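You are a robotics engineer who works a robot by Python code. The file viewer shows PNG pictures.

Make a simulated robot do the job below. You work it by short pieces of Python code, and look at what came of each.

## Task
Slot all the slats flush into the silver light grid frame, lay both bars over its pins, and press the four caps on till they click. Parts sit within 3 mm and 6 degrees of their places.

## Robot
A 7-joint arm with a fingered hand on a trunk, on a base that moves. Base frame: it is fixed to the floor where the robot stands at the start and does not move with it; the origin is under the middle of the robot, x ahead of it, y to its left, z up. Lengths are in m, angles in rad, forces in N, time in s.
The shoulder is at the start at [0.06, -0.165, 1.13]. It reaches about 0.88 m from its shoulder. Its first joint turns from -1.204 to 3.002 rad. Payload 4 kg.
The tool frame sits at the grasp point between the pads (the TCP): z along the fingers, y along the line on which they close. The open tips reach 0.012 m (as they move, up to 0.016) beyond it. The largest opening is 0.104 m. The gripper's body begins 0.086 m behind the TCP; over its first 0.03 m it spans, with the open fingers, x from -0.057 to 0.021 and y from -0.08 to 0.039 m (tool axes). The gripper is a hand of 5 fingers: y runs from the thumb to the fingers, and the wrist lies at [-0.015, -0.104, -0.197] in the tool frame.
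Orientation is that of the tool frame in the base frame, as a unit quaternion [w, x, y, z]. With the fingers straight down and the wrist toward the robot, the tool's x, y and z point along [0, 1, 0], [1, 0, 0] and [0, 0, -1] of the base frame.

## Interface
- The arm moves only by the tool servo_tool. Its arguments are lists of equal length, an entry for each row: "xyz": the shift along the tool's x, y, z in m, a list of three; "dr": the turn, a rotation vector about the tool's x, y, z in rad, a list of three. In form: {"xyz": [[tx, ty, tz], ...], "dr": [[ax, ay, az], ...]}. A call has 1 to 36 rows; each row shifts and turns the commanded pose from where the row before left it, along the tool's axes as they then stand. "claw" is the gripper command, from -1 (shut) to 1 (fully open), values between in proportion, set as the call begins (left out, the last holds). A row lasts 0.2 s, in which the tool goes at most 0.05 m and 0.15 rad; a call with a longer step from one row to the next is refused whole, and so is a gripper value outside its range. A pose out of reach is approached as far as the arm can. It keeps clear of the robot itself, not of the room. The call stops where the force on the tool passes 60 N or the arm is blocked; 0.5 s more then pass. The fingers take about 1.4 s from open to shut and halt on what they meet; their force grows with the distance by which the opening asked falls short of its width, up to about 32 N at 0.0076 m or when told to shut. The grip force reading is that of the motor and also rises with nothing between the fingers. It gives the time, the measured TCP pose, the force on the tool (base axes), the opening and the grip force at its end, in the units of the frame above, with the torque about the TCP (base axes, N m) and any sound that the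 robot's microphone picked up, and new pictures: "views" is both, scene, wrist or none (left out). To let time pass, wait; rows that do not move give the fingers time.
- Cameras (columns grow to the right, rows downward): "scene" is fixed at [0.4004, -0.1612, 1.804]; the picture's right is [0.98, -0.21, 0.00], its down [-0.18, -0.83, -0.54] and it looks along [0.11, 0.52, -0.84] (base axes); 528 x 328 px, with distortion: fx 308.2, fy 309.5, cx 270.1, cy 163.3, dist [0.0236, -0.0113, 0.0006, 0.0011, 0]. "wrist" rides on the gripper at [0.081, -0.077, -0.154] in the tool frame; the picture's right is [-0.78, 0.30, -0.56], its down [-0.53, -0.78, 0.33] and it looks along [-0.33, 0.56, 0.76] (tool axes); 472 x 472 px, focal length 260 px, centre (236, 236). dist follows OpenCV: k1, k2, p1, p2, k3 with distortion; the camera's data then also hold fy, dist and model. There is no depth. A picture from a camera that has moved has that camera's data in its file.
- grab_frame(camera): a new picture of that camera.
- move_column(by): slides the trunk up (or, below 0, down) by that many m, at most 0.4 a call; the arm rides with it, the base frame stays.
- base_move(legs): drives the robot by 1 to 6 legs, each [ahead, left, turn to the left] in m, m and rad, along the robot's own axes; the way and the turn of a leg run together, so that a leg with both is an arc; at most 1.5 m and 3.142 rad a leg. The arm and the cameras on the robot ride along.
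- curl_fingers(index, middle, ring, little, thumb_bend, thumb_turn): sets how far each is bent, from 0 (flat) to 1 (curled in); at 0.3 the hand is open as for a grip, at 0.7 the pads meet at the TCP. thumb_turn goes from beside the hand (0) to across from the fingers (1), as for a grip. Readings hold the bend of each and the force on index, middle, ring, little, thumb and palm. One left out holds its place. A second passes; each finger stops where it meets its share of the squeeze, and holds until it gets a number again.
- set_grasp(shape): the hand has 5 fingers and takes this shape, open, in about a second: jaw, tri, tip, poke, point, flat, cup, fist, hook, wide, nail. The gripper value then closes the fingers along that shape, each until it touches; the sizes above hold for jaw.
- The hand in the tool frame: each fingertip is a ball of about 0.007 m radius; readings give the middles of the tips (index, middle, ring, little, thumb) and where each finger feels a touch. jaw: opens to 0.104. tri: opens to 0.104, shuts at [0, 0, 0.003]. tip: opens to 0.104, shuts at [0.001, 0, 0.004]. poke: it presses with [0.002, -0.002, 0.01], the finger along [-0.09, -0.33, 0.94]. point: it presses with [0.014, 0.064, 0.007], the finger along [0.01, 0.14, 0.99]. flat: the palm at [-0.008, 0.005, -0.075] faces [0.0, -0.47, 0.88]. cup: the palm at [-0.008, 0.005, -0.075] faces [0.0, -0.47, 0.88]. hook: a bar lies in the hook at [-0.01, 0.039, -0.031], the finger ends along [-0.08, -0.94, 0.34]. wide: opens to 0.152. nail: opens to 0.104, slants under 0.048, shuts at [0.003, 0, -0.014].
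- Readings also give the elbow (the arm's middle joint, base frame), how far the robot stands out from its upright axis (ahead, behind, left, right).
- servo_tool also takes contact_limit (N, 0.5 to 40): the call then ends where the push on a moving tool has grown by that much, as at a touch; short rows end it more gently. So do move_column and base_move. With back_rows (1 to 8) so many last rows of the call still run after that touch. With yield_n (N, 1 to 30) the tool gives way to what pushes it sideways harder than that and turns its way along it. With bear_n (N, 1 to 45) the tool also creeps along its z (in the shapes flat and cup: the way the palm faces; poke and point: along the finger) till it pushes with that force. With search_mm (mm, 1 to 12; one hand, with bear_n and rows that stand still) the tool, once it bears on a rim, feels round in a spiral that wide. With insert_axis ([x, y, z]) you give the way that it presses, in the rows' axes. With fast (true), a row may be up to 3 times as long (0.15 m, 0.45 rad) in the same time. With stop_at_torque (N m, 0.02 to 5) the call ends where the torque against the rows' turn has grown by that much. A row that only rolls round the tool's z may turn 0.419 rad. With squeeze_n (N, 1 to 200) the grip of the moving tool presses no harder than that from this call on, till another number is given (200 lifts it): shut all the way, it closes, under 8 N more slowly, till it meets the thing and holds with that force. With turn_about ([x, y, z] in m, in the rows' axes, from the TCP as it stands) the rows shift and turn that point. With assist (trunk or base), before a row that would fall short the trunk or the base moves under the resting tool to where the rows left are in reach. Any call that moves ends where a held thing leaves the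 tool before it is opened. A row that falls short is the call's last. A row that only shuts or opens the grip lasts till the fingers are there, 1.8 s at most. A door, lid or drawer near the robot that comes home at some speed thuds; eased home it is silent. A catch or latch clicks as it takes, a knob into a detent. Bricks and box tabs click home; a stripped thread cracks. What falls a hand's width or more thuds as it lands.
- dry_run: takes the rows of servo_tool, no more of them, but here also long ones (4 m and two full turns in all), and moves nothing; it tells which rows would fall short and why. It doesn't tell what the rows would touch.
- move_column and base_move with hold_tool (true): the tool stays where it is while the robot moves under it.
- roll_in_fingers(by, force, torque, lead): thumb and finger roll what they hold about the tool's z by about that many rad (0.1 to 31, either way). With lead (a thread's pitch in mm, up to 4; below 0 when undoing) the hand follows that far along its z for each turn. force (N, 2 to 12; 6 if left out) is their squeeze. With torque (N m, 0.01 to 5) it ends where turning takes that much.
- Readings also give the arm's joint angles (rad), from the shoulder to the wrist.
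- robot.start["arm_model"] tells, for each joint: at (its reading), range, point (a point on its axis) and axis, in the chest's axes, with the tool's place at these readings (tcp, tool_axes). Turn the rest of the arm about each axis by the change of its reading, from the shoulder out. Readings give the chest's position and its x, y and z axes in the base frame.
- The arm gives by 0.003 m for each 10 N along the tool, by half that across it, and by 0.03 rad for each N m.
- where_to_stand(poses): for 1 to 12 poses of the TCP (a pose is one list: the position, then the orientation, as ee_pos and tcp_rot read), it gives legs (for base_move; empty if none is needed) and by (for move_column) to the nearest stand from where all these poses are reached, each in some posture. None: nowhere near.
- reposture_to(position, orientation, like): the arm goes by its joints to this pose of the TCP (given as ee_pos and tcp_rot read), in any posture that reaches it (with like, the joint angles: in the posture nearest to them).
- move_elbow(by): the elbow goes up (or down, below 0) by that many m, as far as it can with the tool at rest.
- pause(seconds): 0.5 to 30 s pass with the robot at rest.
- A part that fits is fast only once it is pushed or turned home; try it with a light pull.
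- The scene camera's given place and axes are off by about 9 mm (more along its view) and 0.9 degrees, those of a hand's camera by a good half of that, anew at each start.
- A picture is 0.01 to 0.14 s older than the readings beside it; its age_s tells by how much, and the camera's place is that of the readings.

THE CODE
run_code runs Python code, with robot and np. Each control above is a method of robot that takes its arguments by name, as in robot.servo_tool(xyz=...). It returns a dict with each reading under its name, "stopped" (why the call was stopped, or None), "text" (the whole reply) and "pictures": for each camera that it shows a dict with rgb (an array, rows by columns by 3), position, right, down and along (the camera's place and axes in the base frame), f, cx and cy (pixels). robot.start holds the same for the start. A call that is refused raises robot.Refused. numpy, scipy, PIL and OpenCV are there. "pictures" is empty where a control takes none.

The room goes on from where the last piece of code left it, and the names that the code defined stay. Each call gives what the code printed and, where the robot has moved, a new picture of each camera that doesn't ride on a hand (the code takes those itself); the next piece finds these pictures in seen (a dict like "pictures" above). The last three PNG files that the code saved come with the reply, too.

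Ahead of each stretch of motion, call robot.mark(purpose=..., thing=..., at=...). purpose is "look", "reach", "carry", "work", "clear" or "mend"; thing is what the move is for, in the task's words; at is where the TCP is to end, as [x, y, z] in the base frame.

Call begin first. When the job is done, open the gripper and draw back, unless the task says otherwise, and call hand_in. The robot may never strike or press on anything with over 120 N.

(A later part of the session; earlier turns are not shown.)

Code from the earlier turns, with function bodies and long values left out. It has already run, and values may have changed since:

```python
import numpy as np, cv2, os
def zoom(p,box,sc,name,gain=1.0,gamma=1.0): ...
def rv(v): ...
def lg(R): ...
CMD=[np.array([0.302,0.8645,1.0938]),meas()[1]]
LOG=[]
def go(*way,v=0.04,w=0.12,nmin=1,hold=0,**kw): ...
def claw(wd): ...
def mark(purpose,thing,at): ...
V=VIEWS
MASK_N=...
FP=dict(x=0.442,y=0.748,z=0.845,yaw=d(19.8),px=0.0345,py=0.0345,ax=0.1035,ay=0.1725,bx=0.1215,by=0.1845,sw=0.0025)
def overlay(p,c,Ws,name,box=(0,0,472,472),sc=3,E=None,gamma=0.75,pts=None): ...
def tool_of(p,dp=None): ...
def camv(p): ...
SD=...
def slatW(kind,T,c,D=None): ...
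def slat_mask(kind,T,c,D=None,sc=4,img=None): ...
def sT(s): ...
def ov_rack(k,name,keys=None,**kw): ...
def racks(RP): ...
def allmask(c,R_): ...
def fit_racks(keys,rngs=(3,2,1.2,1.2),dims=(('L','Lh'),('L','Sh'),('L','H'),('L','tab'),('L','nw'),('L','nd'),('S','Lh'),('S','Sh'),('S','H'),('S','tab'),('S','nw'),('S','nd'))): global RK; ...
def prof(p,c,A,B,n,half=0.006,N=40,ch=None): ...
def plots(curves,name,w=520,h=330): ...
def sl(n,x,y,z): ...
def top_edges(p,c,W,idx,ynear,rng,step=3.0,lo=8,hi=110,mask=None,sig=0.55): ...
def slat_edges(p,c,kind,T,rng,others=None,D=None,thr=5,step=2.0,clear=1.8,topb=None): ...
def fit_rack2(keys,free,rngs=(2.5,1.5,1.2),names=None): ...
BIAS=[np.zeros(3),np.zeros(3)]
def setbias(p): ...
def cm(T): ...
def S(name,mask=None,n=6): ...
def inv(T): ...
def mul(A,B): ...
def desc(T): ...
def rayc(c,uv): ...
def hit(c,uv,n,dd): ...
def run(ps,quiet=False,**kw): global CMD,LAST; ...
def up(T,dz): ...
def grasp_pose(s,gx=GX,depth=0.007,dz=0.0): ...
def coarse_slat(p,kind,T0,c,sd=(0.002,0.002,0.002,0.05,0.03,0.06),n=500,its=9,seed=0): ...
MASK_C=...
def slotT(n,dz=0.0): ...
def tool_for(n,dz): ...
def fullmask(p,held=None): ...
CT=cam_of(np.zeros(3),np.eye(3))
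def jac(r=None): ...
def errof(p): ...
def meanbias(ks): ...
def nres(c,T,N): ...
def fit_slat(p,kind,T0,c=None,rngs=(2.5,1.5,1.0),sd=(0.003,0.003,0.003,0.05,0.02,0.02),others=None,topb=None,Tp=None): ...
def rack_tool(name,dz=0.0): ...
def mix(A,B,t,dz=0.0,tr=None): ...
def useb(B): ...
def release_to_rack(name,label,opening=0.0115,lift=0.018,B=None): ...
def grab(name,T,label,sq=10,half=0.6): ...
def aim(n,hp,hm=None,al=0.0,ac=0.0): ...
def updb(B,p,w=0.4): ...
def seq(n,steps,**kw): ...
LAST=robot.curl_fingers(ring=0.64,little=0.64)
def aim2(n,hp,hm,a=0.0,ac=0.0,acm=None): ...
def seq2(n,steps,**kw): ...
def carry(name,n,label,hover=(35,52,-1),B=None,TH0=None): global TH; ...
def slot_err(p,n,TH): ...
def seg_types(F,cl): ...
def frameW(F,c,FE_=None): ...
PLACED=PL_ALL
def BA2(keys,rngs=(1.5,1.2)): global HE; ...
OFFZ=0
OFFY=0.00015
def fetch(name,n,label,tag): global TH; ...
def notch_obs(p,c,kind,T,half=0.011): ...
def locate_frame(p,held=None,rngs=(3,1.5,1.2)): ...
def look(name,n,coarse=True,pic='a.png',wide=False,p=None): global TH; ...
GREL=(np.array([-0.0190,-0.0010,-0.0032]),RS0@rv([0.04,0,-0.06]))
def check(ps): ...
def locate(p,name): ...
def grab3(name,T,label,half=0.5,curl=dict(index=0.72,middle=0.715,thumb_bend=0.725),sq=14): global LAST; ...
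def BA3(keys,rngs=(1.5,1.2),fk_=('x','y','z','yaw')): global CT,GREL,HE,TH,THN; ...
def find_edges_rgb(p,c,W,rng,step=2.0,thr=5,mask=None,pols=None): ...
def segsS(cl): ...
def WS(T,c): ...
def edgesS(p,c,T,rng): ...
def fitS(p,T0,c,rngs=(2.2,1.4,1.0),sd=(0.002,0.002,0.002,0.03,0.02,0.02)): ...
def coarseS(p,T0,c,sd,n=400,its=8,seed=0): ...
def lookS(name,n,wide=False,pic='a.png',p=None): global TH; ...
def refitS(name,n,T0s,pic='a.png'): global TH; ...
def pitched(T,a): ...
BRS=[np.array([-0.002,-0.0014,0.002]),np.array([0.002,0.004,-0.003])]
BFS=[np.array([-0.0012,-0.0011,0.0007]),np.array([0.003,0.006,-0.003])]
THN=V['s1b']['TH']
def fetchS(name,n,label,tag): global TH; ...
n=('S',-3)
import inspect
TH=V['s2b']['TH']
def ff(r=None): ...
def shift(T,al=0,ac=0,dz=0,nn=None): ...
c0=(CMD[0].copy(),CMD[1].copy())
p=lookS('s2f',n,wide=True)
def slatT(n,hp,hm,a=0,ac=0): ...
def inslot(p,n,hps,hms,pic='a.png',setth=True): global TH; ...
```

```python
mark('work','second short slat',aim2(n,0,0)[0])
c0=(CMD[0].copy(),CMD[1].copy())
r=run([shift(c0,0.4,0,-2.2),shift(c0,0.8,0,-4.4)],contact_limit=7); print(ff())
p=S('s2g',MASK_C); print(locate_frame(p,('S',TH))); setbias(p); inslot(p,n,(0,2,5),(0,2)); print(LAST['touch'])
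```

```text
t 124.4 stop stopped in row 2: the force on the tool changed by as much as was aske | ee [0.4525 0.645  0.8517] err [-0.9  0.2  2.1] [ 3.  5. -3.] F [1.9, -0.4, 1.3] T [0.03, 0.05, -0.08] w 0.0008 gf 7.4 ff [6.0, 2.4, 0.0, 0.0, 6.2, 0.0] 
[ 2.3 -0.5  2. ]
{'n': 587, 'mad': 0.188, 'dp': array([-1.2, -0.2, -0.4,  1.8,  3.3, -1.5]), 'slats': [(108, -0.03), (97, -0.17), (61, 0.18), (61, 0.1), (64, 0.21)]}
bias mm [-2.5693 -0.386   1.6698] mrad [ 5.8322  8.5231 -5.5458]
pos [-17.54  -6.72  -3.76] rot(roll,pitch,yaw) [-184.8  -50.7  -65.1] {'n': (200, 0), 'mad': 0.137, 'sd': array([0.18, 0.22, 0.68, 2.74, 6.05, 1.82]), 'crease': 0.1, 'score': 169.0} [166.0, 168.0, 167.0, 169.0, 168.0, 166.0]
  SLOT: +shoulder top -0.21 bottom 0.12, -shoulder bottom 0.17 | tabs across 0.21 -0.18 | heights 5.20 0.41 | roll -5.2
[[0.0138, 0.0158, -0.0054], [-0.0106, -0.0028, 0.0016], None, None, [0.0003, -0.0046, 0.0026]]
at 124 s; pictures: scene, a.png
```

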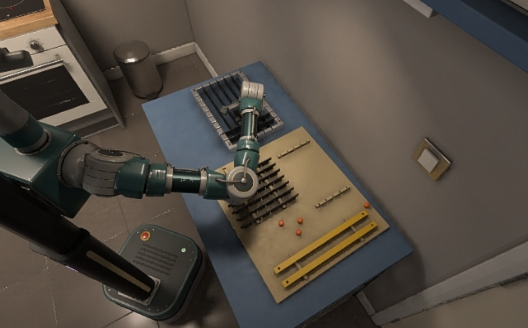

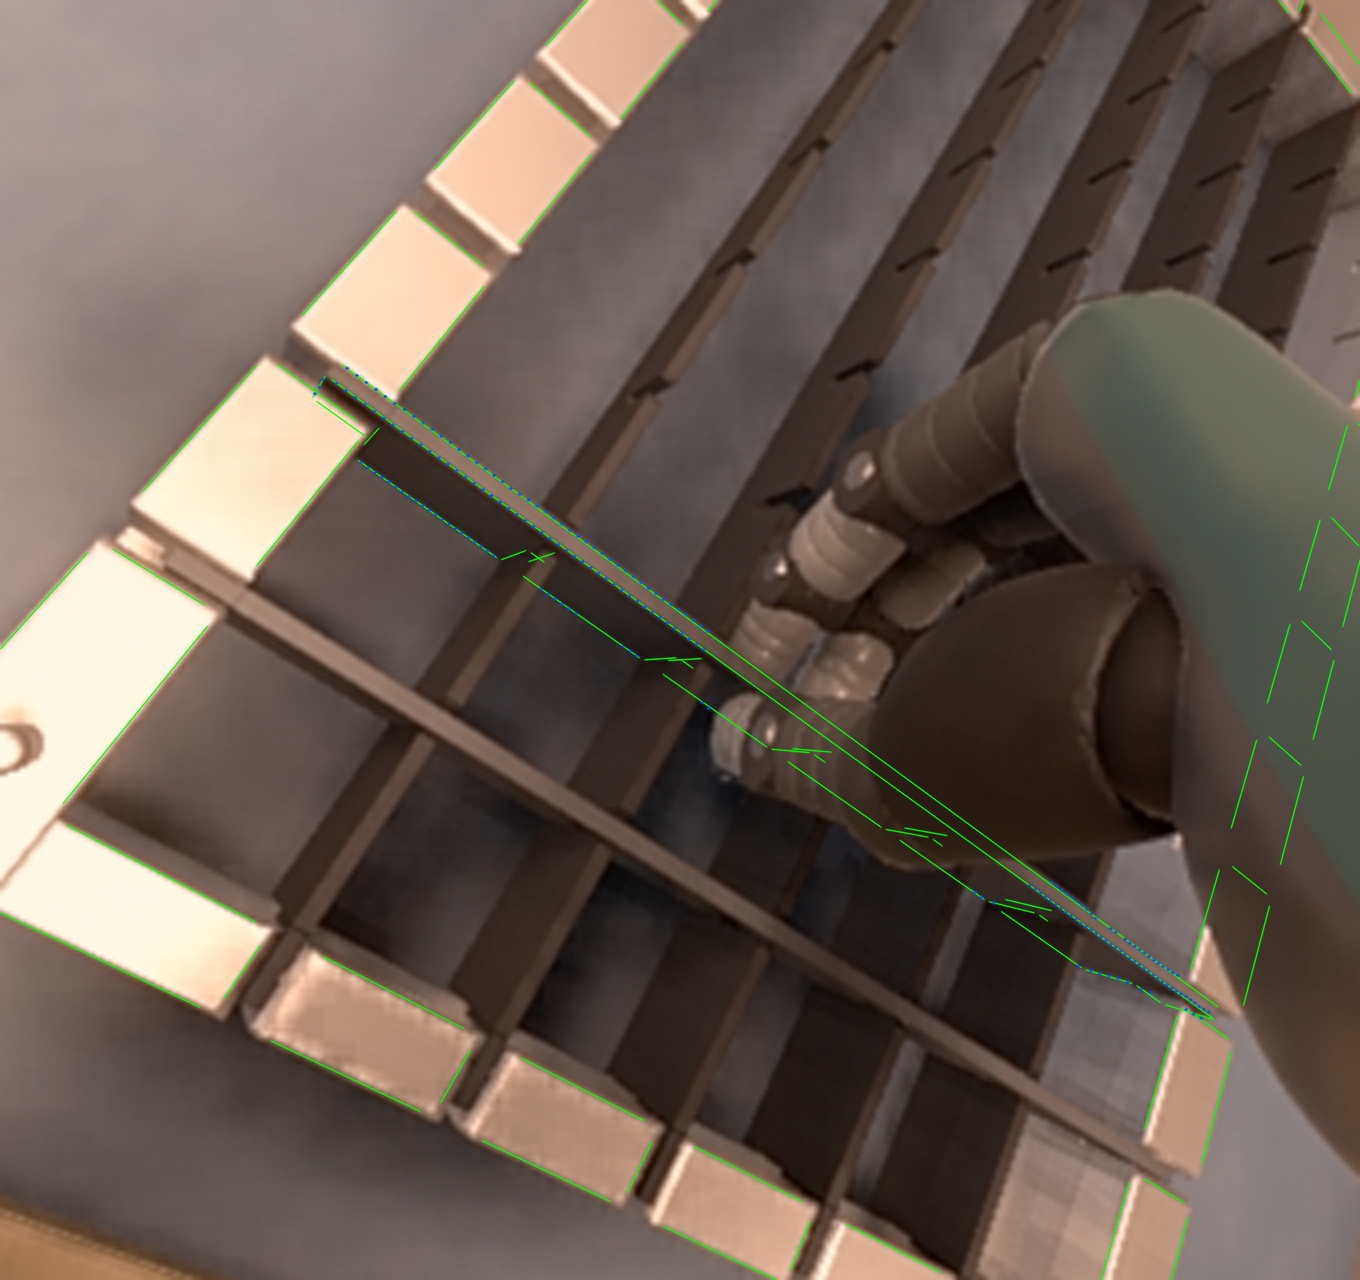

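```python
c0=(CMD[0].copy(),CMD[1].copy())
mark('clear','second short slat',c0[0]+BIAS[0])
run([c0],claw=claw(0.010)); print(ff(),LAST['touch'])
p=S('s2h',MASK_N); print(locate_frame(p,('S',TH))); inslot(p,n,(0,2,5),(0,2))
print(p.keys())
for k,v in V.items():
    if 'TH' in v:
        t=v.get('time',v.get('t')); 
        L=min(LOG,key=lambda l:np.linalg.norm(l[0]-v['cmd'][0])+np.linalg.norm(lg(l[1].T@v['cmd'][1])))[2]
        f=np.array(L['fingertips'])*1e3
        print(k,desc(v['TH']),L['shape'],f[[0,1,4]].round(1).tolist(),L['finger forces'])
```

```text
46, 0.0164, -0.0054], [-0.0166, 0.004, 0.0005], None, None, None]
{'n': 587, 'mad': 0.173, 'dp': array([-1.1, -0.5, -0.2,  0.4,  2.3, -1.9]), 'slats': [(111, -0.03), (96, -0.19), (61, 0.29), (55, -0.06), (61, 0.26)]}
pos [-17.51  -6.4   -3.47] rot(roll,pitch,yaw) [-185.   -53.4  -68.3] {'n': (192, 0), 'mad': 0.143, 'sd': array([0.19, 0.22, 0.7 , 2.77, 6.01, 1.83]), 'crease': 0.13, 'score': 152.0} [148.0, 148.0, 148.0, 149.0, 152.0, 151.0]
  SLOT: +shoulder top -0.51 bottom -0.15, -shoulder bottom -0.09 | tabs across 0.24 0.47 | heights 4.84 -0.22 | roll -5.4
dict_keys(['position', 'right', 'down', 'along', 'f', 'cx', 'cy', 'age_s', 'rgb', 'r', 'cmd', 'mask', 'prior', 'dp', 'g', 'E', 'fmask', 'err', 'TH'])
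p5a pos [-16.75  -0.83  -3.37] rot(roll,pitch,yaw) [  83.2    8.8 -172.5] jaw [[7.1, 6.7, 4.3], [-5.9, 5.5, 3.1], [2.1, -5.7, 3.4]] [18.8, 12.9, 2.0, 0.1, 32.5, 0.0]
b5a pos [-16.75  -0.83  -3.37] rot(roll,pitch,yaw) [  83.2    8.8 -172.5] jaw [[7.1, 6.7, 4.3], [-5.9, 5.5, 3.1], [2.1, -5.7, 3.4]] [18.8, 12.9, 2.0, 0.1, 32.5, 0.0]
p5b pos [-16.68  -0.97  -3.6 ] rot(roll,pitch,yaw) [  83.2    9.5 -173.4] jaw [[7.1, 6.7, 4.3], [-5.9, 5.5, 3.1], [2.1, -5.7, 3.4]] [18.8, 12.9, 2.0, 0.1, 32.5, 0.0]
p5c pos [-17.85  -0.81  -3.45] rot(roll,pitch,yaw) [  85.5    8.5 -193.3] jaw [[6.0, 7.0, 4.4], [-11.3, 4.7, 4.5], [0.9, -5.1, 3.0]] [20.2, 7.7, 2.4, 0.1, 30.1, 0.0]
p5d pos [-19.73  -0.47  -1.98] rot(roll,pitch,yaw) [ 18.6 -14.1 -91.9] jaw [[5.3, 6.6, 3.0], [-11.3, 4.7, 4.5], [-1.5, -7.3, 3.3]] [7.3, 2.9, 1.2, 0.0, 11.3, 0.0]
p5e pos [-19.65  -0.38  -1.92] rot(roll,pitch,yaw) [ 20.8 -13.3 -93.2] jaw [[5.6, 6.1, 4.0], [-11.3, 4.7, 4.5], [-1.5, -7.3, 3.3]] [6.8, 3.0, 1.2, 0.1, 11.2, 0.0]
p5f pos [-19.21  -0.97  -3.25] rot(roll,pitch,yaw) [ 18.7   2.4 -95.4] jaw [[5.6, 6.1, 4.0], [-11.3, 4.7, 4.5], [-1.5, -7.3, 3.3]] [6.6, 3.3, 0.9, 0.0, 10.6, 0.0]
p5g pos [-19.23  -0.28  -1.9 ] rot(roll,pitch,yaw) [ 19.2  -9.5 -93.9] jaw [[5.6, 6.1, 4.0], [-11.3, 4.7, 4.5], [-1.5, -7.3, 3.3]] [6.6, 3.1, 0.8, 0.0, 10.6, 0.0]
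p5h pos [-19.    -0.86  -3.43] rot(roll,pitch,yaw) [ 15.4  12.7 -94.2] jaw [[5.6, 6.1, 4.0], [-11.2, 5.7, 3.1], [-1.5, -7.3, 3.3]] [6.6, 3.3, 1.0, 0.1, 10.5, 0.1]
p5i pos [-19.63  -0.83  -3.02] rot(roll,pitch,yaw) [ 17.4 -16.3 -91.1] jaw [[5.6, 6.1, 4.0], [-11.2, 5.7, 3.1], [-1.5, -7.3, 3.3]] [6.9, 3.3, 1.1, 0.0, 10.6, 0.1]
p4a pos [-19.31  -1.88  -3.44] rot(roll,pitch,yaw) [  40.3   -7.2 -113.4] jaw [[6.5, 5.8, 4.9], [-10.8, 5.7, 3.1], [0.2, -8.6, 2.9]] [6.3, 1.0, 1.7, 0.0, 8.9, 0.0]
p4b pos [-19.27  -2.84  -4.23] rot(roll,pitch,yaw) [  40.8   18.1 -157.7] jaw [[6.2, 5.5, 5.0], [-10.8, 5.7, 3.1], [0.2, -8.6, 2.9]] [6.8, 0.9, 1.7, 0.0, 9.3, 0.0]
p4c pos [-20.2    1.57  -3.18] rot(roll,pitch,yaw) [134.1 -42.9 -29.1] jaw [[6.2, 5.5, 5.0], [-10.8, 5.7, 3.1], [0.2, -8.6, 2.9]] [6.8, 0.9, 1.7, 0.0, 9.3, 0.0]
p4d pos [-20.29   1.57  -3.18] rot(roll,pitch,yaw) [133.2 -46.5 -20.2] fingers [[5.7, 5.8, 4.7], [-9.5, 6.6, 4.2], [-0.3, -6.4, 2.1]] [4.8, 3.1, 0.1, 0.1, 7.8, 0.0]
p4e pos [-20.5   1.5  -2.7] rot(roll,pitch,yaw) [133.8 -78.  -23.1] fingers [[5.7, 5.8, 4.7], [-9.5, 6.6, 4.2], [-0.3, -6.4, 2.1]] [5.0, 3.2, 0.1, 0.1, 7.9, 0.0]
p4f pos [-19.98   1.74  -3.69] rot(roll,pitch,yaw) [137.8 -36.4 -17.6] fingers [[5.7, 5.8, 4.7], [-9.5, 6.6, 4.2], [-0.3, -6.4, 2.1]] [4.9, 3.4, 0.0, 0.1, 8.2, 0.0]
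p4g pos [-20.1    1.93  -3.5 ] rot(roll,pitch,yaw) [138.2 -37.  -18.3] fingers [[5.7, 5.8, 4.7], [-9.6, 6.3, 2.3], [-0.3, -6.4, 2.1]] [5.1, 3.5, 0.1, 0.1, 8.6, 0.0]
p3a pos [-20.41   0.91  -4.12] rot(roll,pitch,yaw) [ 65.1 -10.1 -74.1] fingers [[5.5, 6.5, 2.6], [-10.7, 6.0, 1.7], [0.4, -5.9, 1.6]] [7.0, 4.6, 0.1, 0.0, 11.6, 0.1]
p3b pos [-21.02   0.78  -4.01] rot(roll,pitch,yaw) [ 60.3 -16.9 -71.5] fingers [[5.5, 6.5, 2.6], [-10.7, 6.0, 1.7], [0.4, -5.9, 1.6]] [6.9, 4.6, 0.0, 0.0, 11.5, 0.0]
p3c pos [-20.41   0.91  -4.04] rot(roll,pitch,yaw) [ 63.3 -10.7 -74.9] fingers [[5.5, 6.5, 2.6], [-10.7, 6.0, 1.7], [0.4, -5.9, 1.6]] [6.9, 4.6, 0.0, 0.0, 11.4, 0.0]
p3d pos [-20.57   0.91  -4.24] rot(roll,pitch,yaw) [ 62.6 -15.  -70.9] fingers [[5.5, 6.5, 2.6], [-10.7, 6.0, 1.7], [0.4, -5.9, 1.6]] [7.2, 5.1, 0.0, 0.0, 11.9, 0.0]
p2a pos [-19.82   0.81  -4.21] rot(roll,pitch,yaw) [ 92.1  11.4 -74.3] fingers [[5.9, 7.3, 3.0], [-9.3, 5.7, 2.3], [1.5, -5.5, 2.3]] [6.5, 4.7, 0.1, 0.0, 11.1, 0.0]
p2b pos [-19.76   0.78  -4.22] rot(roll,pitch,yaw) [ 88.5  10.4 -73.5] fingers [[5.9, 7.3, 3.0], [-9.3, 5.7, 2.3], [1.5, -5.5, 2.3]] [6.6, 4.7, 0.0, 0.0, 11.2, 0.0]
p2c pos [-19.46   0.8   -4.44] rot(roll,pitch,yaw) [ 85.7  26.1 -74.8] fingers [[5.9, 7.3, 3.0], [-9.3, 5.7, 2.3], [1.5, -5.5, 2.3]] [6.3, 5.2, 0.0, 0.0, 11.4, 0.1]
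p2d pos [-19.27   1.22  -4.63] rot(roll,pitch,yaw) [ 84.6  33.9 -77.1] fingers [[6.0, 6.6, 4.5], [-9.3, 5.7, 2.3], [1.5, -5.5, 2.3]] [7.0, 5.8, 0.1, 0.0, 10.6, 0.0]
p1a pos [-19.64  -0.23  -4.21] rot(roll,pitch,yaw) [ 35.7  -8.7 -79.9] fingers [[5.3, 7.3, 2.2], [-9.9, 5.2, 3.2], [0.6, -6.8, 2.8]] [6.3, 4.7, 0.0, 0.1, 11.2, 0.1]
p1b pos [-19.53  -0.47  -3.87] rot(roll,pitch,yaw) [ 32.2 -17.5 -89.6] fingers [[6.3, 6.5, 3.2], [-9.9, 5.2, 3.2], [0.6, -6.8, 2.8]] [6.5, 4.7, 0.1, 0.0, 11.2, 0.0]
p1c pos [-19.34  -0.28  -4.06] rot(roll,pitch,yaw) [ 32.5 -10.9 -85. ] fingers [[6.3, 6.5, 3.2], [-9.9, 5.2, 3.2], [0.6, -6.8, 2.8]] [6.4, 5.0, 0.1, 0.1, 11.4, 0.1]
s1a pos [-17.95  -1.54  -4.42] rot(roll,pitch,yaw) [ 58.    8.7 -80.6] fingers [[6.8, 7.1, 3.1], [-10.1, 5.2, 2.7], [0.5, -7.3, 2.3]] [6.2, 4.9, 0.0, 0.0, 11.1, 0.0]
s1b pos [-18.02  -1.56  -4.39] rot(roll,pitch,yaw) [ 55.6   7.6 -80.4] fingers [[6.8, 7.1, 3.1], [-10.1, 5.2, 2.7], [0.5, -7.3, 2.3]] [6.2, 4.9, 0.1, 0.0, 11.1, 0.1]
s1c pos [-18.87  -1.65  -3.5 ] rot(roll,pitch,yaw) [ 51.6 -49.  -79.8] fingers [[6.8, 7.1, 3.1], [-10.8, 5.8, 3.2], [-0.2, -6.5, 2.7]] [6.7, 4.9, 0.0, 0.1, 11.9, 0.0]
s1d pos [-19.98  -3.07  -5.66] rot(roll,pitch,yaw) [ 48.8 -82.1 -71.7] fingers [[6.8, 7.1, 3.1], [-10.8, 5.5, 2.4], [-0.2, -6.5, 2.7]] [6.6, 4.9, 0.0, 0.0, 12.6, 0.0]
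s1e pos [-19.24  -1.54  -3.06] rot(roll,pitch,yaw) [ 58.9 -58.1 -85.9] fingers [[6.8, 7.1, 3.1], [-10.2, 6.3, 3.2], [-0.2, -6.5, 2.7]] [6.8, 5.0, 0.0, 0.1, 12.2, 0.0]
s1f pos [-19.36  -1.84  -4.74] rot(roll,pitch,yaw) [ 54.5 -43.4 -83.3] fingers [[4.2, 6.5, 1.7], [-11.2, 6.2, 2.3], [-0.1, -6.8, 3.1]] [6.3, 6.4, 0.0, 0.1, 10.4, 0.0]
s1g pos [-18.81  -2.18  -2.89] rot(roll,pitch,yaw) [ 26.  -18.1 -82.7] fingers [[6.3, 6.2, 2.8], [-10.7, 6.0, 1.9], [0.1, -8.2, 3.4]] [4.9, 2.9, 0.2, 0.0, 7.6, 0.1]
s1h pos [-18.39  -2.36  -4.1 ] rot(roll,pitch,yaw) [ 24.5   9.3 -80.6] fingers [[6.3, 6.2, 2.8], [-10.9, 5.6, 2.5], [0.1, -8.2, 3.4]] [5.1, 2.9, 0.6, 0.0, 7.6, 0.1]
s2a pos [-17.54  -6.09  -6.63] rot(roll,pitch,yaw) [-166.8   -0.7  -69.7] fingers [[6.6, 5.2, 1.6], [-11.3, 3.7, 2.9], [1.6, -9.7, 4.1]] [3.9, 2.9, 0.0, 0.0, 6.7, 0.1]
s2b pos [-17.81  -6.79  -7.74] rot(roll,pitch,yaw) [-172.3   -8.1  -68.1] fingers [[6.6, 5.2, 1.6], [-11.3, 3.7, 2.9], [1.6, -9.7, 4.1]] [3.6, 2.8, 0.0, 0.0, 6.7, 0.1]
s2c pos [-18.69  -7.14  -7.03] rot(roll,pitch,yaw) [-177.6  -69.1  -64.4] fingers [[6.6, 5.2, 1.6], [-11.3, 3.7, 2.9], [0.2, -9.6, 4.5]] [4.2, 2.8, 0.0, 0.1, 6.7, 0.0]
s2d pos [-18.31  -6.64  -5.98] rot(roll,pitch,yaw) [-185.6  -53.1  -69.4] fingers [[6.6, 5.2, 1.6], [-11.3, 3.7, 2.9], [0.2, -9.6, 4.5]] [4.1, 2.8, 0.1, 0.0, 6.7, 0.0]
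s2e pos [-18.79  -7.78  -5.88] rot(roll,pitch,yaw) [-189.5 -108.   -65.2] fingers [[6.6, 3.9, 2.0], [-10.8, 2.7, 1.1], [-0.5, -10.5, 4.1]] [3.5, 3.7, 0.0, 0.0, 7.5, 0.1]
s2f pos [-17.98  -6.72  -4.41] rot(roll,pitch,yaw) [-190.7  -55.5  -69.5] fingers [[6.6, 3.9, 2.0], [-11.0, 5.2, 2.6], [-0.5, -10.5, 4.1]] [8.4, 1.1, 0.1, 0.0, 6.2, 0.0]
s2g pos [-17.54  -6.72  -3.76] rot(roll,pitch,yaw) [-184.8  -50.7  -65.1] fingers [[6.6, 3.9, 2.0], [-10.2, 3.4, 0.9], [0.9, -9.9, 4.3]] [6.0, 2.4, 0.0, 0.0, 6.2, 0.0]
s2h pos [-17.51  -6.4   -3.47] rot(roll,pitch,yaw) [-185.   -53.4  -68.3] fingers [[6.6, 3.9, 2.0], [-10.2, 3.4, 0.9], [0.9, -9.9, 4.3]] [6.0, 2.4, 0.0, 0.0, 6.2, 0.0]
at 125 s; pictures: scene, a.png
```

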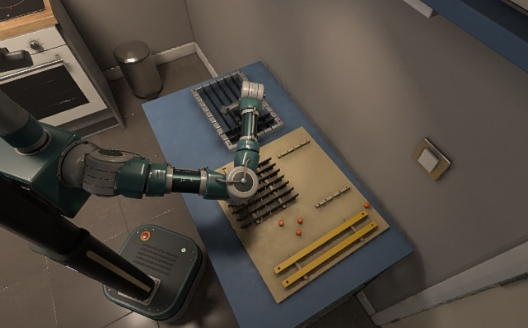

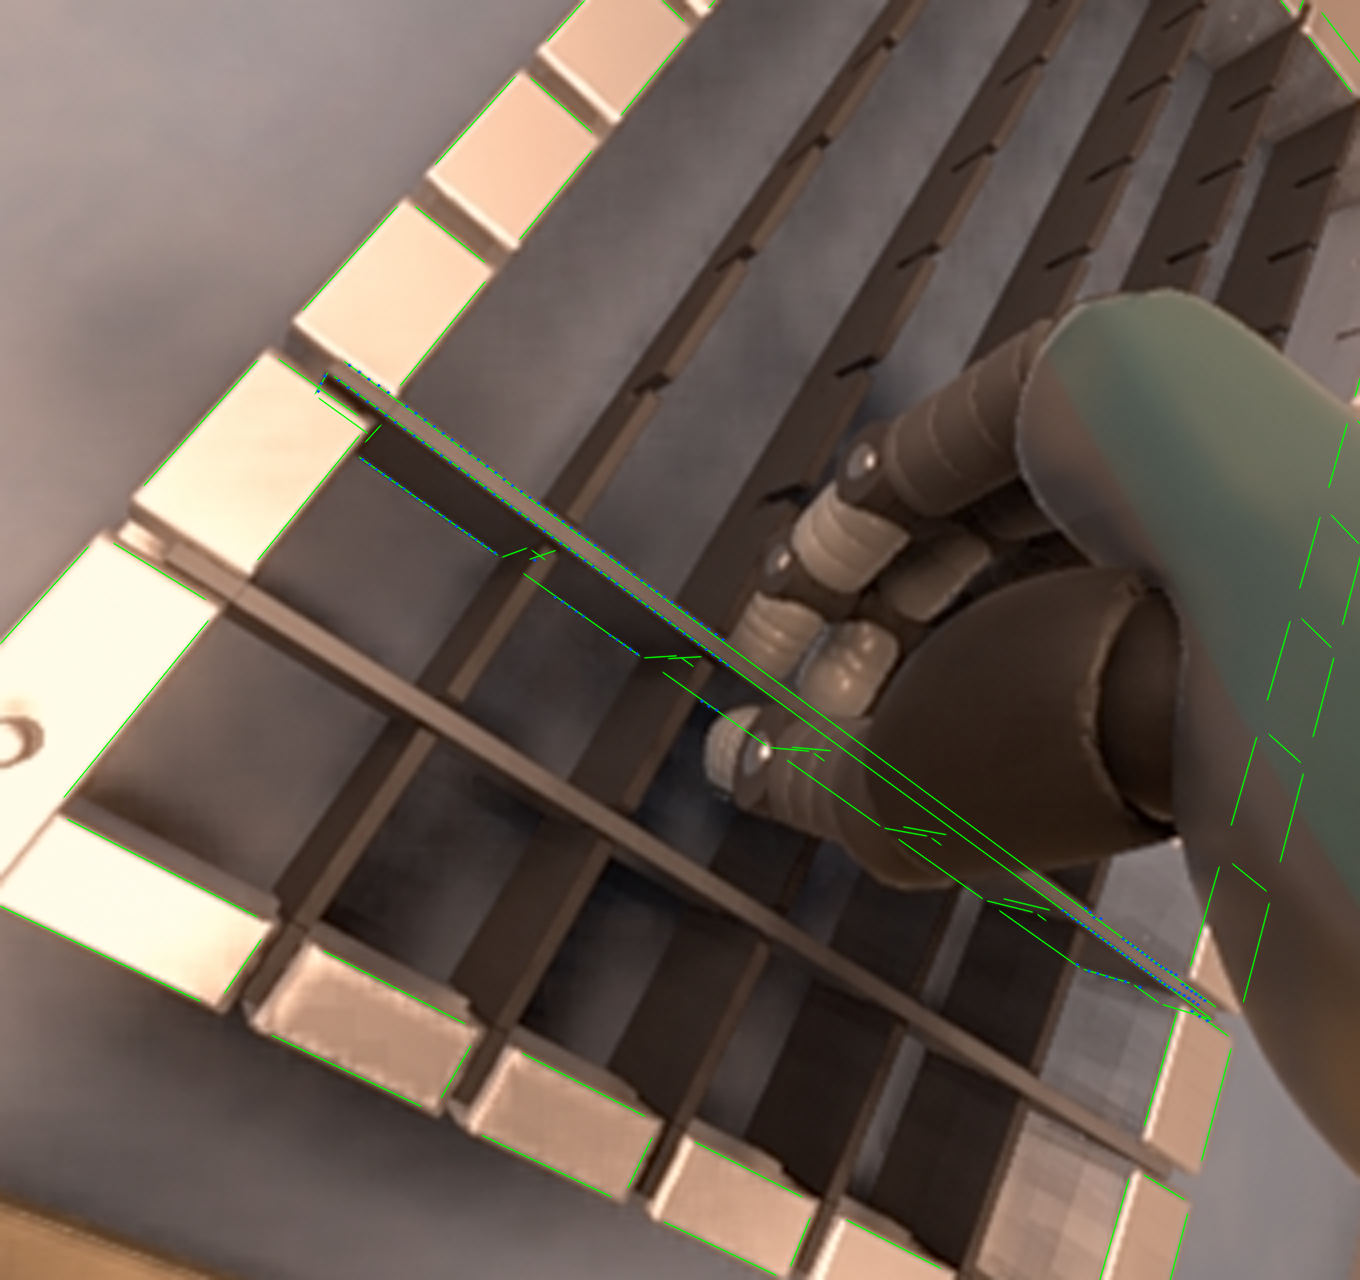

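```python
print(LAST['text'][:620]); print(ff())
T=mul(inv(slotT(n)),tool_of(p))
for t in LAST['fingertips']: print(np.round((T[0]+T[1]@np.array(t))*1e3,1))
for t in LAST['touch']: 
    if t: print('touch',np.round((T[0]+T[1]@np.array(t))*1e3,1))
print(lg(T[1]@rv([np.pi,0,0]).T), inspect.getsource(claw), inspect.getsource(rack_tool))
```

```text
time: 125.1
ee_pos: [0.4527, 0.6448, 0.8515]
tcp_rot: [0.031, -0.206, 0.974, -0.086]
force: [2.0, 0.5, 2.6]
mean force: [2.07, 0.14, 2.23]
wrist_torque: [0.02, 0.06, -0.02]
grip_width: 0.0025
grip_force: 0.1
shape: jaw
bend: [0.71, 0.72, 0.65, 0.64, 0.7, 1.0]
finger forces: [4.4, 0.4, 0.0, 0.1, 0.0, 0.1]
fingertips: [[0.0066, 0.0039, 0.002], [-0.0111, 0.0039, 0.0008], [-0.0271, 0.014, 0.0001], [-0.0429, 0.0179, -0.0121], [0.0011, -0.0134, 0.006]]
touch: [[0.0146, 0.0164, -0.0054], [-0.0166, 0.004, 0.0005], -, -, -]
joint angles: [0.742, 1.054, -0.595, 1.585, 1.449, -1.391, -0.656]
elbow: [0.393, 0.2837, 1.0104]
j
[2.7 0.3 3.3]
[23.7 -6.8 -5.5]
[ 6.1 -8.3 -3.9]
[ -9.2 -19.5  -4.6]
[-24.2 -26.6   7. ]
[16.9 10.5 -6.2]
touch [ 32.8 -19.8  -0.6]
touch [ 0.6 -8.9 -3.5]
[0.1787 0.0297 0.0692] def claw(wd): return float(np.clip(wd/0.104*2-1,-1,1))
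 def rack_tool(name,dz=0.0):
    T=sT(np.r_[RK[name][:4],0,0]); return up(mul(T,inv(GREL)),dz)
at 125 s; pictures: none, as the robot has not moved
```

```python
c0=(CMD[0].copy(),CMD[1].copy())
mark('clear','second short slat',c0[0]+BIAS[0]+[0,0,0.018])
run([shift(c0,-0.5,0,5),shift(c0,-0.6,0,12),shift(c0,-0.6,0,18)]); print(ff(),LAST['touch'])
p=S('s2i',MASK_N); print(locate_frame(p,('S',mul(inv(tool_of(p)),slotT(n))))); inslot(p,n,(0,2,5),(0,2))
```

```text
t 126.3 stop - | ee [0.452  0.6445 0.8693] err [-2.  -0.5  1.7] [ 3.  5. -1.] F [0.5, 0.0, -0.1] T [0.03, -0.01, -0.01] w 0.0094 gf 0.1 ff [0.0, 0.0, 0.1, 0.0, 0.0, 0.1] 
Traceback (most recent call last):
  File "code97", line 3, in <module>
    run([shift(c0,-0.5,0,5),shift(c0,-0.6,0,12),shift(c0,-0.6,0,18)]); print(ff(),LAST['touch'])
                                                                                  ~~~~^^^^^^^^^
KeyError: 'touch'
at 126 s; pictures: scene
```

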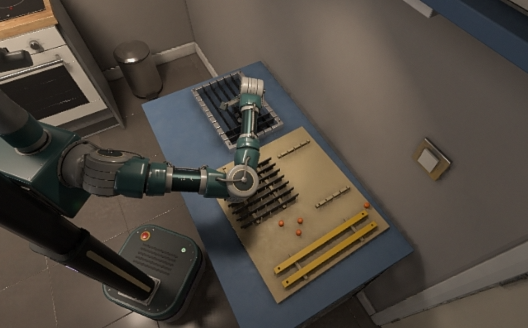

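```python
p=S('s2i',MASK_N); print(locate_frame(p,('S',mul(inv(tool_of(p)),slotT(n))))); inslot(p,n,(0,2,5),(0,2))
zoom(p,(90,170,250,330),7,'b.png',gamma=0.6)
```

```text
{'n': 553, 'mad': 0.168, 'dp': array([-0.5,  0.2, -0.6,  2. ,  1.7, -0.9]), 'slats': [(100, -0.03), (93, -0.17), (57, 0.32), (54, 0.1), (29, -0.28)]}
pos [-16.94  -3.07  15.75] rot(roll,pitch,yaw) [-182.8  -44.6  -69.9] {'n': (173, 0), 'mad': 0.202, 'sd': array([0.26, 0.22, 0.79, 2.92, 7.07, 1.87]), 'crease': 0.18, 'score': 145.0} [145.0, 145.0, 145.0, 145.0, 145.0, 144.5]
  SLOT: +shoulder top -0.51 bottom -0.30, -shoulder bottom -0.28 | tabs across 0.18 0.34 | heights 2.29 -0.64 | roll -2.7
at 126 s; pictures: a.png, b.png
```

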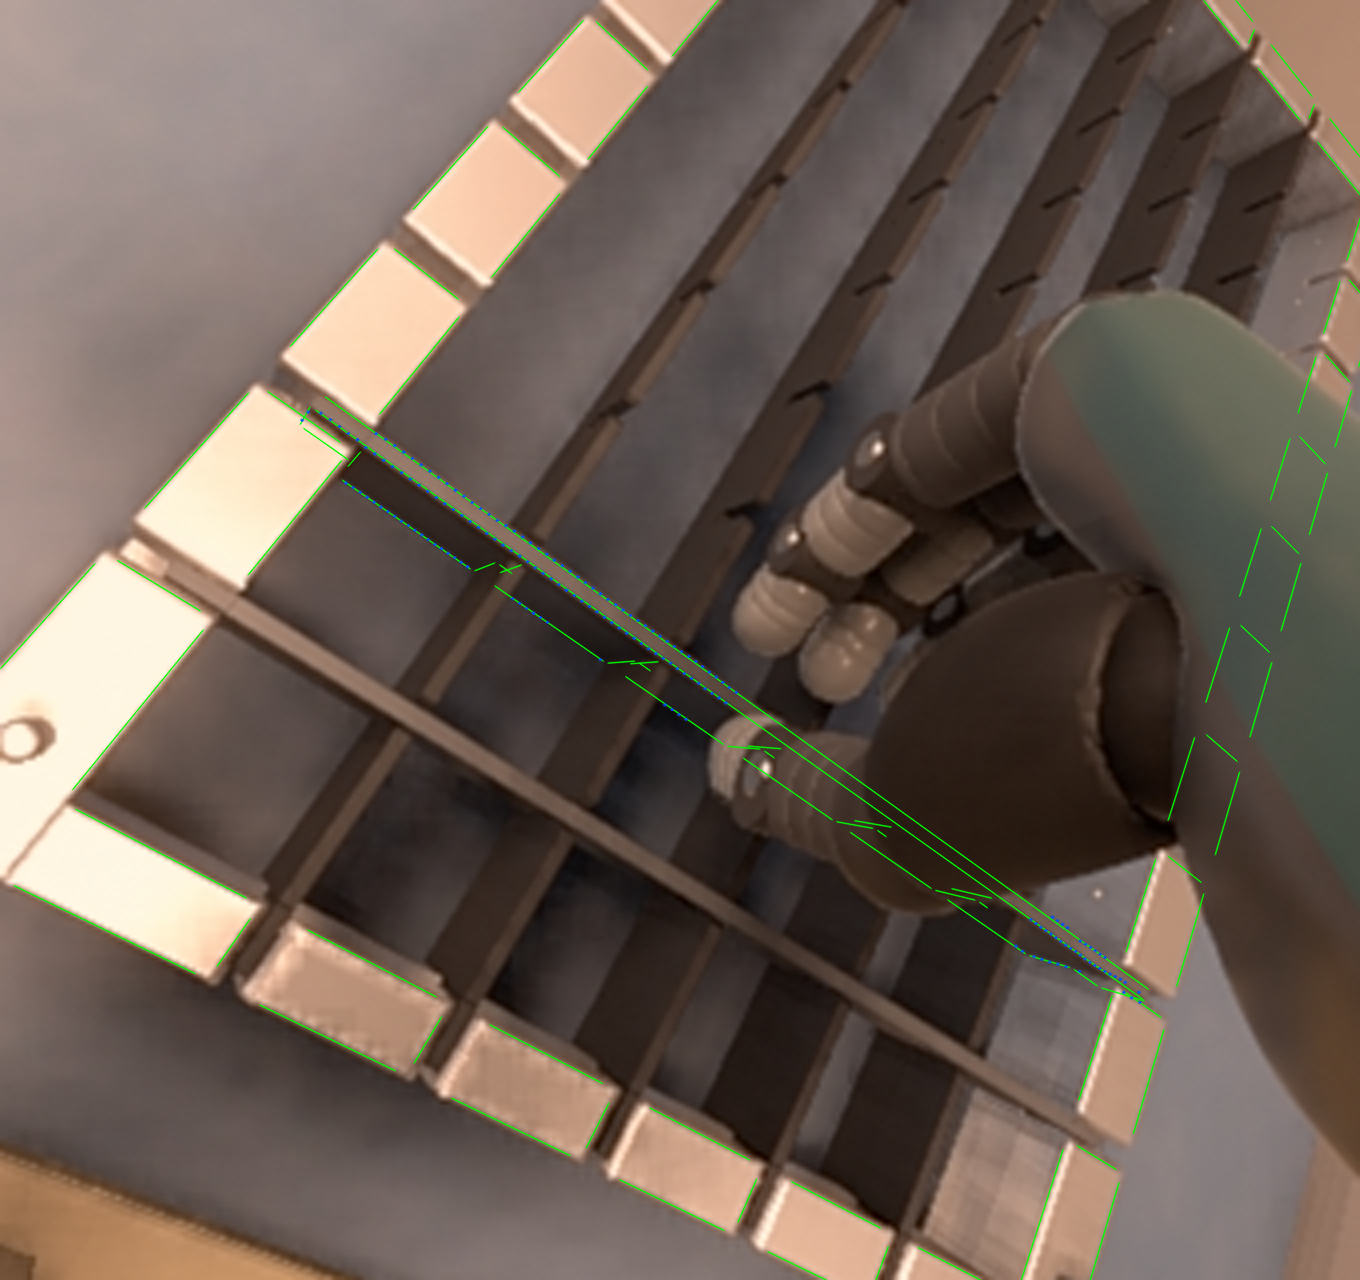

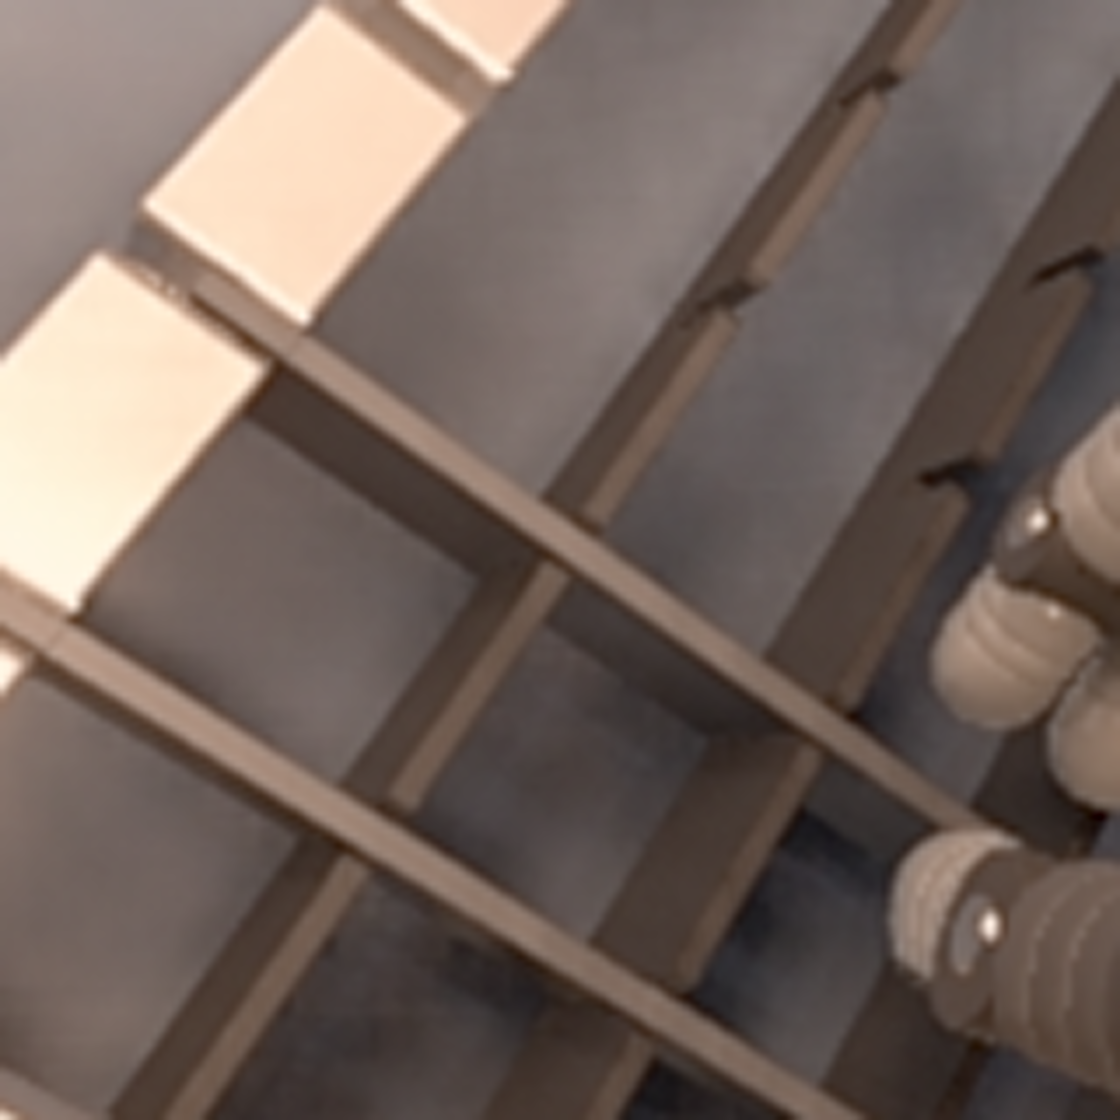

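```python
inslot(p,('S',-4),(0,2,5),(0,2),pic=None,setth=False)
zoom(p,(55,190,145,280),12,'b.png',gamma=0.7)
```

```text
pos [-13.07 -38.29  13.74] rot(roll,pitch,yaw) [-186.2  -59.9  -65.9] {'n': (311, 1), 'mad': 0.248, 'sd': array([ 0.26,  0.12,  1.25,  2.19, 13.65,  1.2 ]), 'crease': 0.29, 'score': 204.5} [199.5, 197.5, 203.0, 200.0, 204.5, 201.5]
  SLOT: +shoulder top 1.27 bottom 1.71, -shoulder bottom 1.80 | tabs across 0.87 0.45 | heights 12.17 5.91 | roll -5.6
at 126 s; pictures: b.png
```

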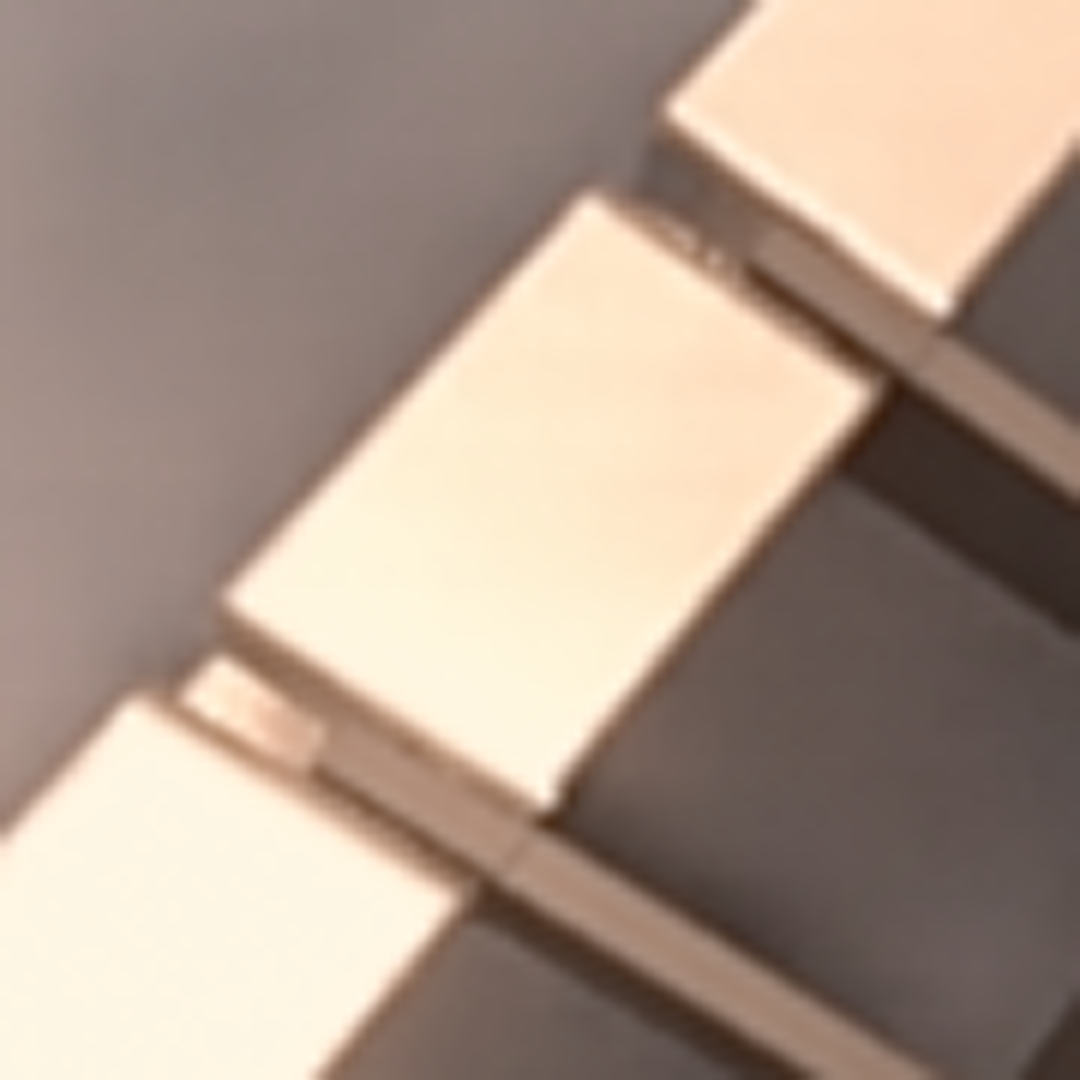

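```python
PLACED[n]=slotT(n)
print(desc(GREL))
GREL=(np.array([-0.0180,-0.0009,-0.0045]),GREL[1])
def to_rack(name,label,B=None,lift=0.0):
    c0=(CMD[0].copy(),CMD[1].copy())
    useb(B or BRS); G=cm(rack_tool(name,0.017)); mark('reach',label,rack_tool(name)[0])
    a=up(c0,lift); hz=max(a[0][2],G[0][2])+0.022
    m1=mix(a,G,0.2); m1[0][2]=hz; m2=mix(a,G,0.88,tr=1); m2[0][2]=hz-0.006
    go(*([a] if lift else []),m1,m2,G,v=0.045)
    p=S('h'+name); T,E=locate(p,name); return p,T,E
n=('S',-2)
p,T,E=to_rack('S3','third short slat'); print(desc(T))
```

```text
pos [-17.89  -2.18  -5.2 ] rot(roll,pitch,yaw) [ 38.9  -0.  -59.6]
t 129.2 stop - | ee [0.4055 0.4145 0.8741] err [-2.9 -0.8  2.3] [-1. -0. -4.] F [0.3, 0.6, 0.0] T [0.01, 0.03, -0.03] w 0.0114 gf 0.0 ff [0.1, 0.0, 0.0, 0.1, 0.1, 0.1] 
S3 pos [-19.27  -2.35  14.38] rot(roll,pitch,yaw) [ 26.5  -2.  -58. ] inliers 414 dp [-0.8 -0.   1.3 -4.6 -1.4  2.2] bias [-4.  -0.4  3.5 -6.7 -1.5 -2.9]
pos [-19.27  -2.35  14.38] rot(roll,pitch,yaw) [ 26.5  -2.  -58. ]
at 129 s; pictures: scene
```

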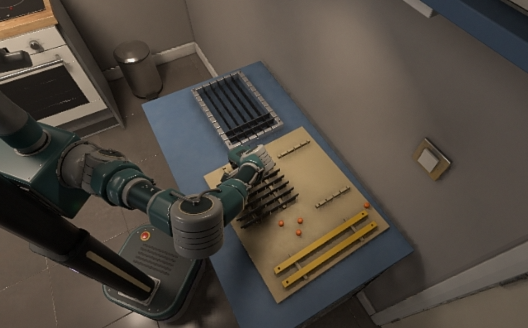

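```python
ds=np.array([0,0,0.0017]); CMD[0]=CMD[0]+ds; p['cmd']=(p['cmd'][0]+ds,p['cmd'][1])
updb(BRS,p,0.4); print(BRS,BFS)
THN=(np.array([-0.018,-0.0006,-0.004]),THN[1])
if grab3('S3',T,'third short slat'):
    carry('S3',n,'third short slat',hover=(34,52,-0.8),B=BFS)
    p=lookS('s3a',n,wide=True)
```

```text
[array([-0.0031, -0.0005,  0.0017]), array([-0.0038,  0.0011, -0.0019])] [array([-0.0013, -0.0009,  0.0007]), array([ 0.0014,  0.006 , -0.0025])]
t 130.3 stop - | ee [0.4069 0.415  0.8557] err [-3.  -0.2  1.1] [-1. -1. -4.] F [0.7, -0.1, -0.6] T [-0.01, -0.03, 0.01] w 0.0114 gf 0.0 ff [0.0, 0.0, 0.0, 0.0, 0.0, 0.1] 
time 131.6 | force [0.3, -0.3, 0.5] | finger forces [5.6, 5.6, 0.1, 0.1, 11.6, 0.1] | fingertips [[0.0052, 0.0068, 0.003], [-0.0108, 0.0061, 0.0034], [-0.0273, 0.0136, 0.0], [-0.0431, 0.0158, -0.0119], [0.0004, -0.0061, 0.0035]]
t 134.2 stop - | ee [0.4392 0.6713 0.8896] err [-2.1 -0.7 -1.2] [-2.  2.  0.] F [0.2, -0.1, -0.2] T [0.01, 0.0, -0.04] w 0.0001 gf 11.0 ff [6.5, 4.5, 0.1, 0.0, 10.9, 0.1] 
s3a pos [-17.55  -1.16  -5.11] rot(roll,pitch,yaw) [  36.8  -15.8 -132.8] {'n': (243, 1), 'mad': 0.12, 'sd': array([0.1 , 0.19, 0.29, 2.71, 2.93, 1.77]), 'crease': 0.11, 'score': 234.5} [52.5, 234.5, 234.5] 
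  frame {'n': 421, 'mad': 0.236, 'dp': array([-0.8,  0.2,  0. ,  2.4,  2.5, -0.9]), 'slats': [(80, -0.09), (82, -0.21), (60, 0.29), (64, 0.34), (33, -0.37), (32, 0.18), (44, 0.26)]}
bias mm [-3.6983  0.1234 -0.933 ] mrad [-1.3989  5.4742 -2.5246]
  SLOT: +shoulder top 2.06 bottom 1.17, -shoulder bottom 1.79 | tabs across -6.79 4.14 | heights 36.27 48.67 | roll -17.0
at 134 s; pictures: scene, a.png
```

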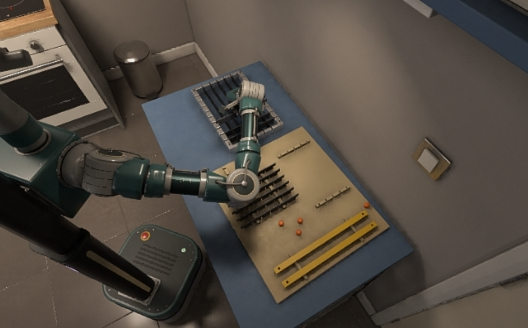

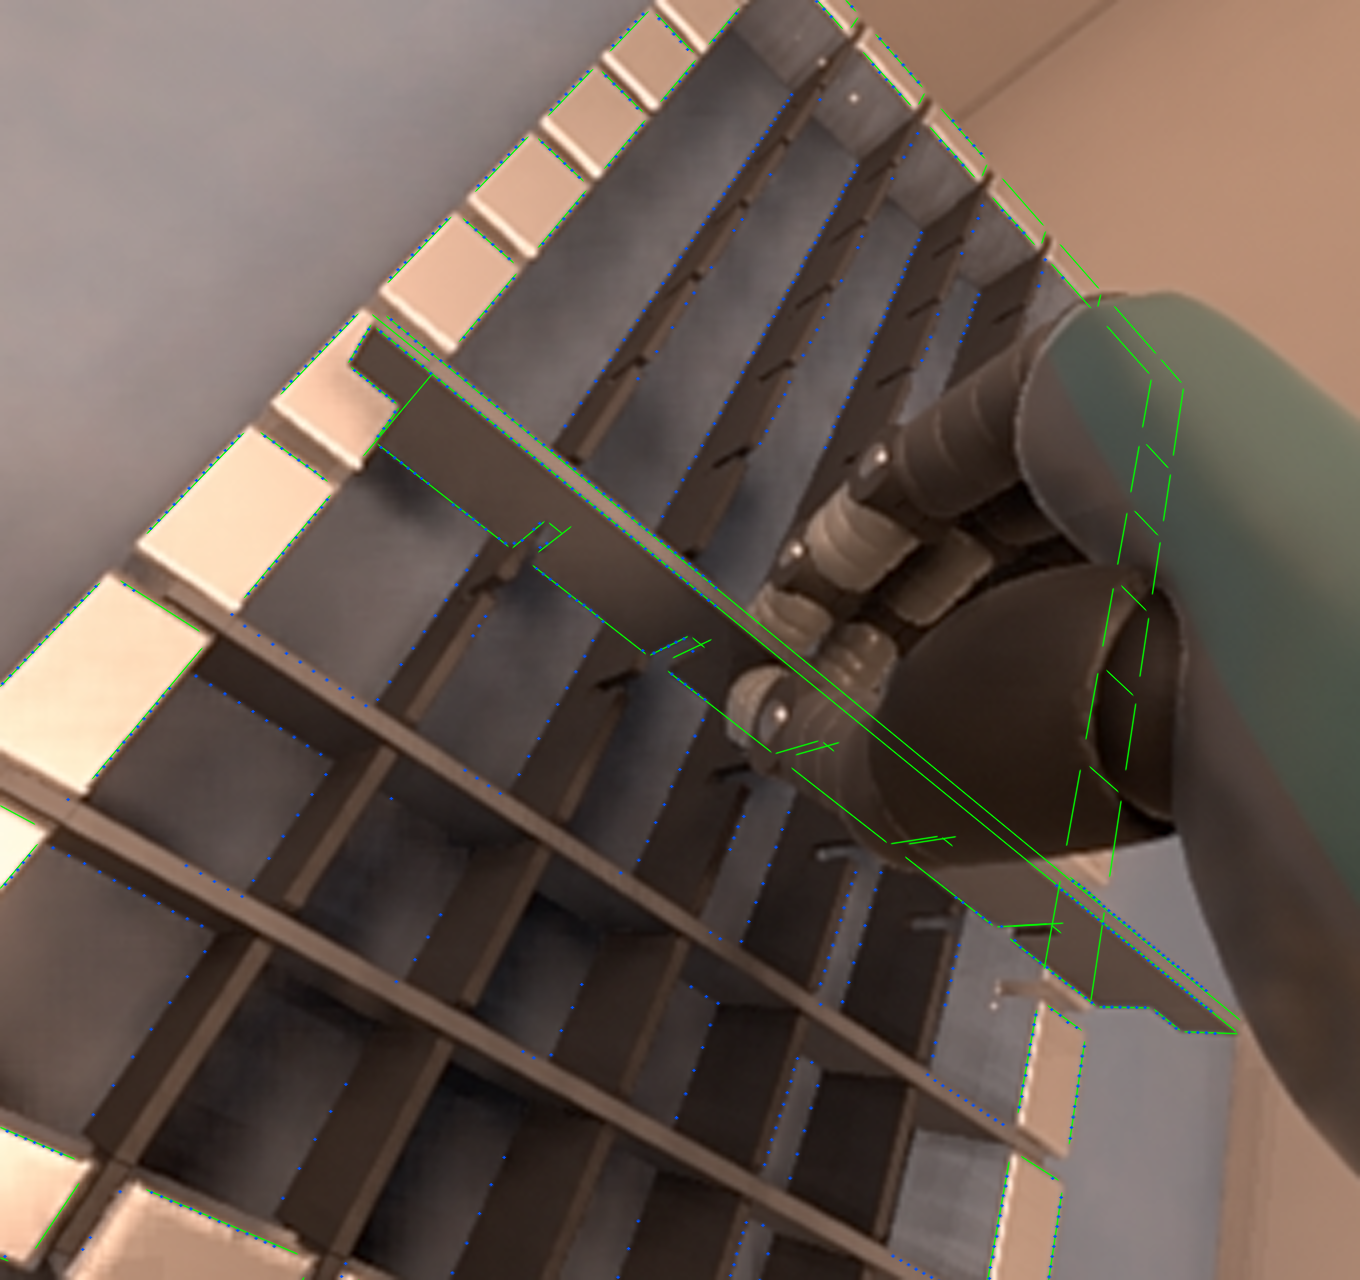

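```python
r=seq2(n,[(34,50.5,-0.2),(31.5,49.5,-0.2)],contact_limit=5); print(ff())
p=lookS('s3b',n,pic=None)
```

```text
t 135.8 stop - | ee [0.4419 0.6704 0.8874] err [-2.  -0.3 -1. ] [-2.  1. -2.] F [0.1, 0.0, 0.2] T [0.02, -0.01, 0.02] w 0.0001 gf 11.5 ff [6.5, 4.5, 0.0, 0.1, 10.9, 0.1] 
[0.7 0.5 0.9]
s3b pos [-17.62  -1.48  -5.62] rot(roll,pitch,yaw) [  33.8  -20.8 -129.8] {'n': (241, 1), 'mad': 0.135, 'sd': array([0.12, 0.24, 0.36, 2.91, 3.34, 2.04]), 'crease': 0.12, 'score': 245.0} [238.5, 245.0, 245.0] 
  frame {'n': 418, 'mad': 0.23, 'dp': array([-0.9, -0. ,  0.3,  1.2,  1.8, -0.3]), 'slats': [(80, -0.09), (80, -0.19), (58, 0.3), (57, 0.33), (35, -0.48), (35, 0.27), (41, 0.29)]}
bias mm [-3.3268 -0.1815 -0.7876] mrad [-1.2674  2.6884 -2.7241]
  SLOT: +shoulder top -0.43 bottom -1.66, -shoulder bottom -0.97 | tabs across 1.02 0.39 | heights 32.52 49.98 | roll -1.7
at 136 s; pictures: scene
```

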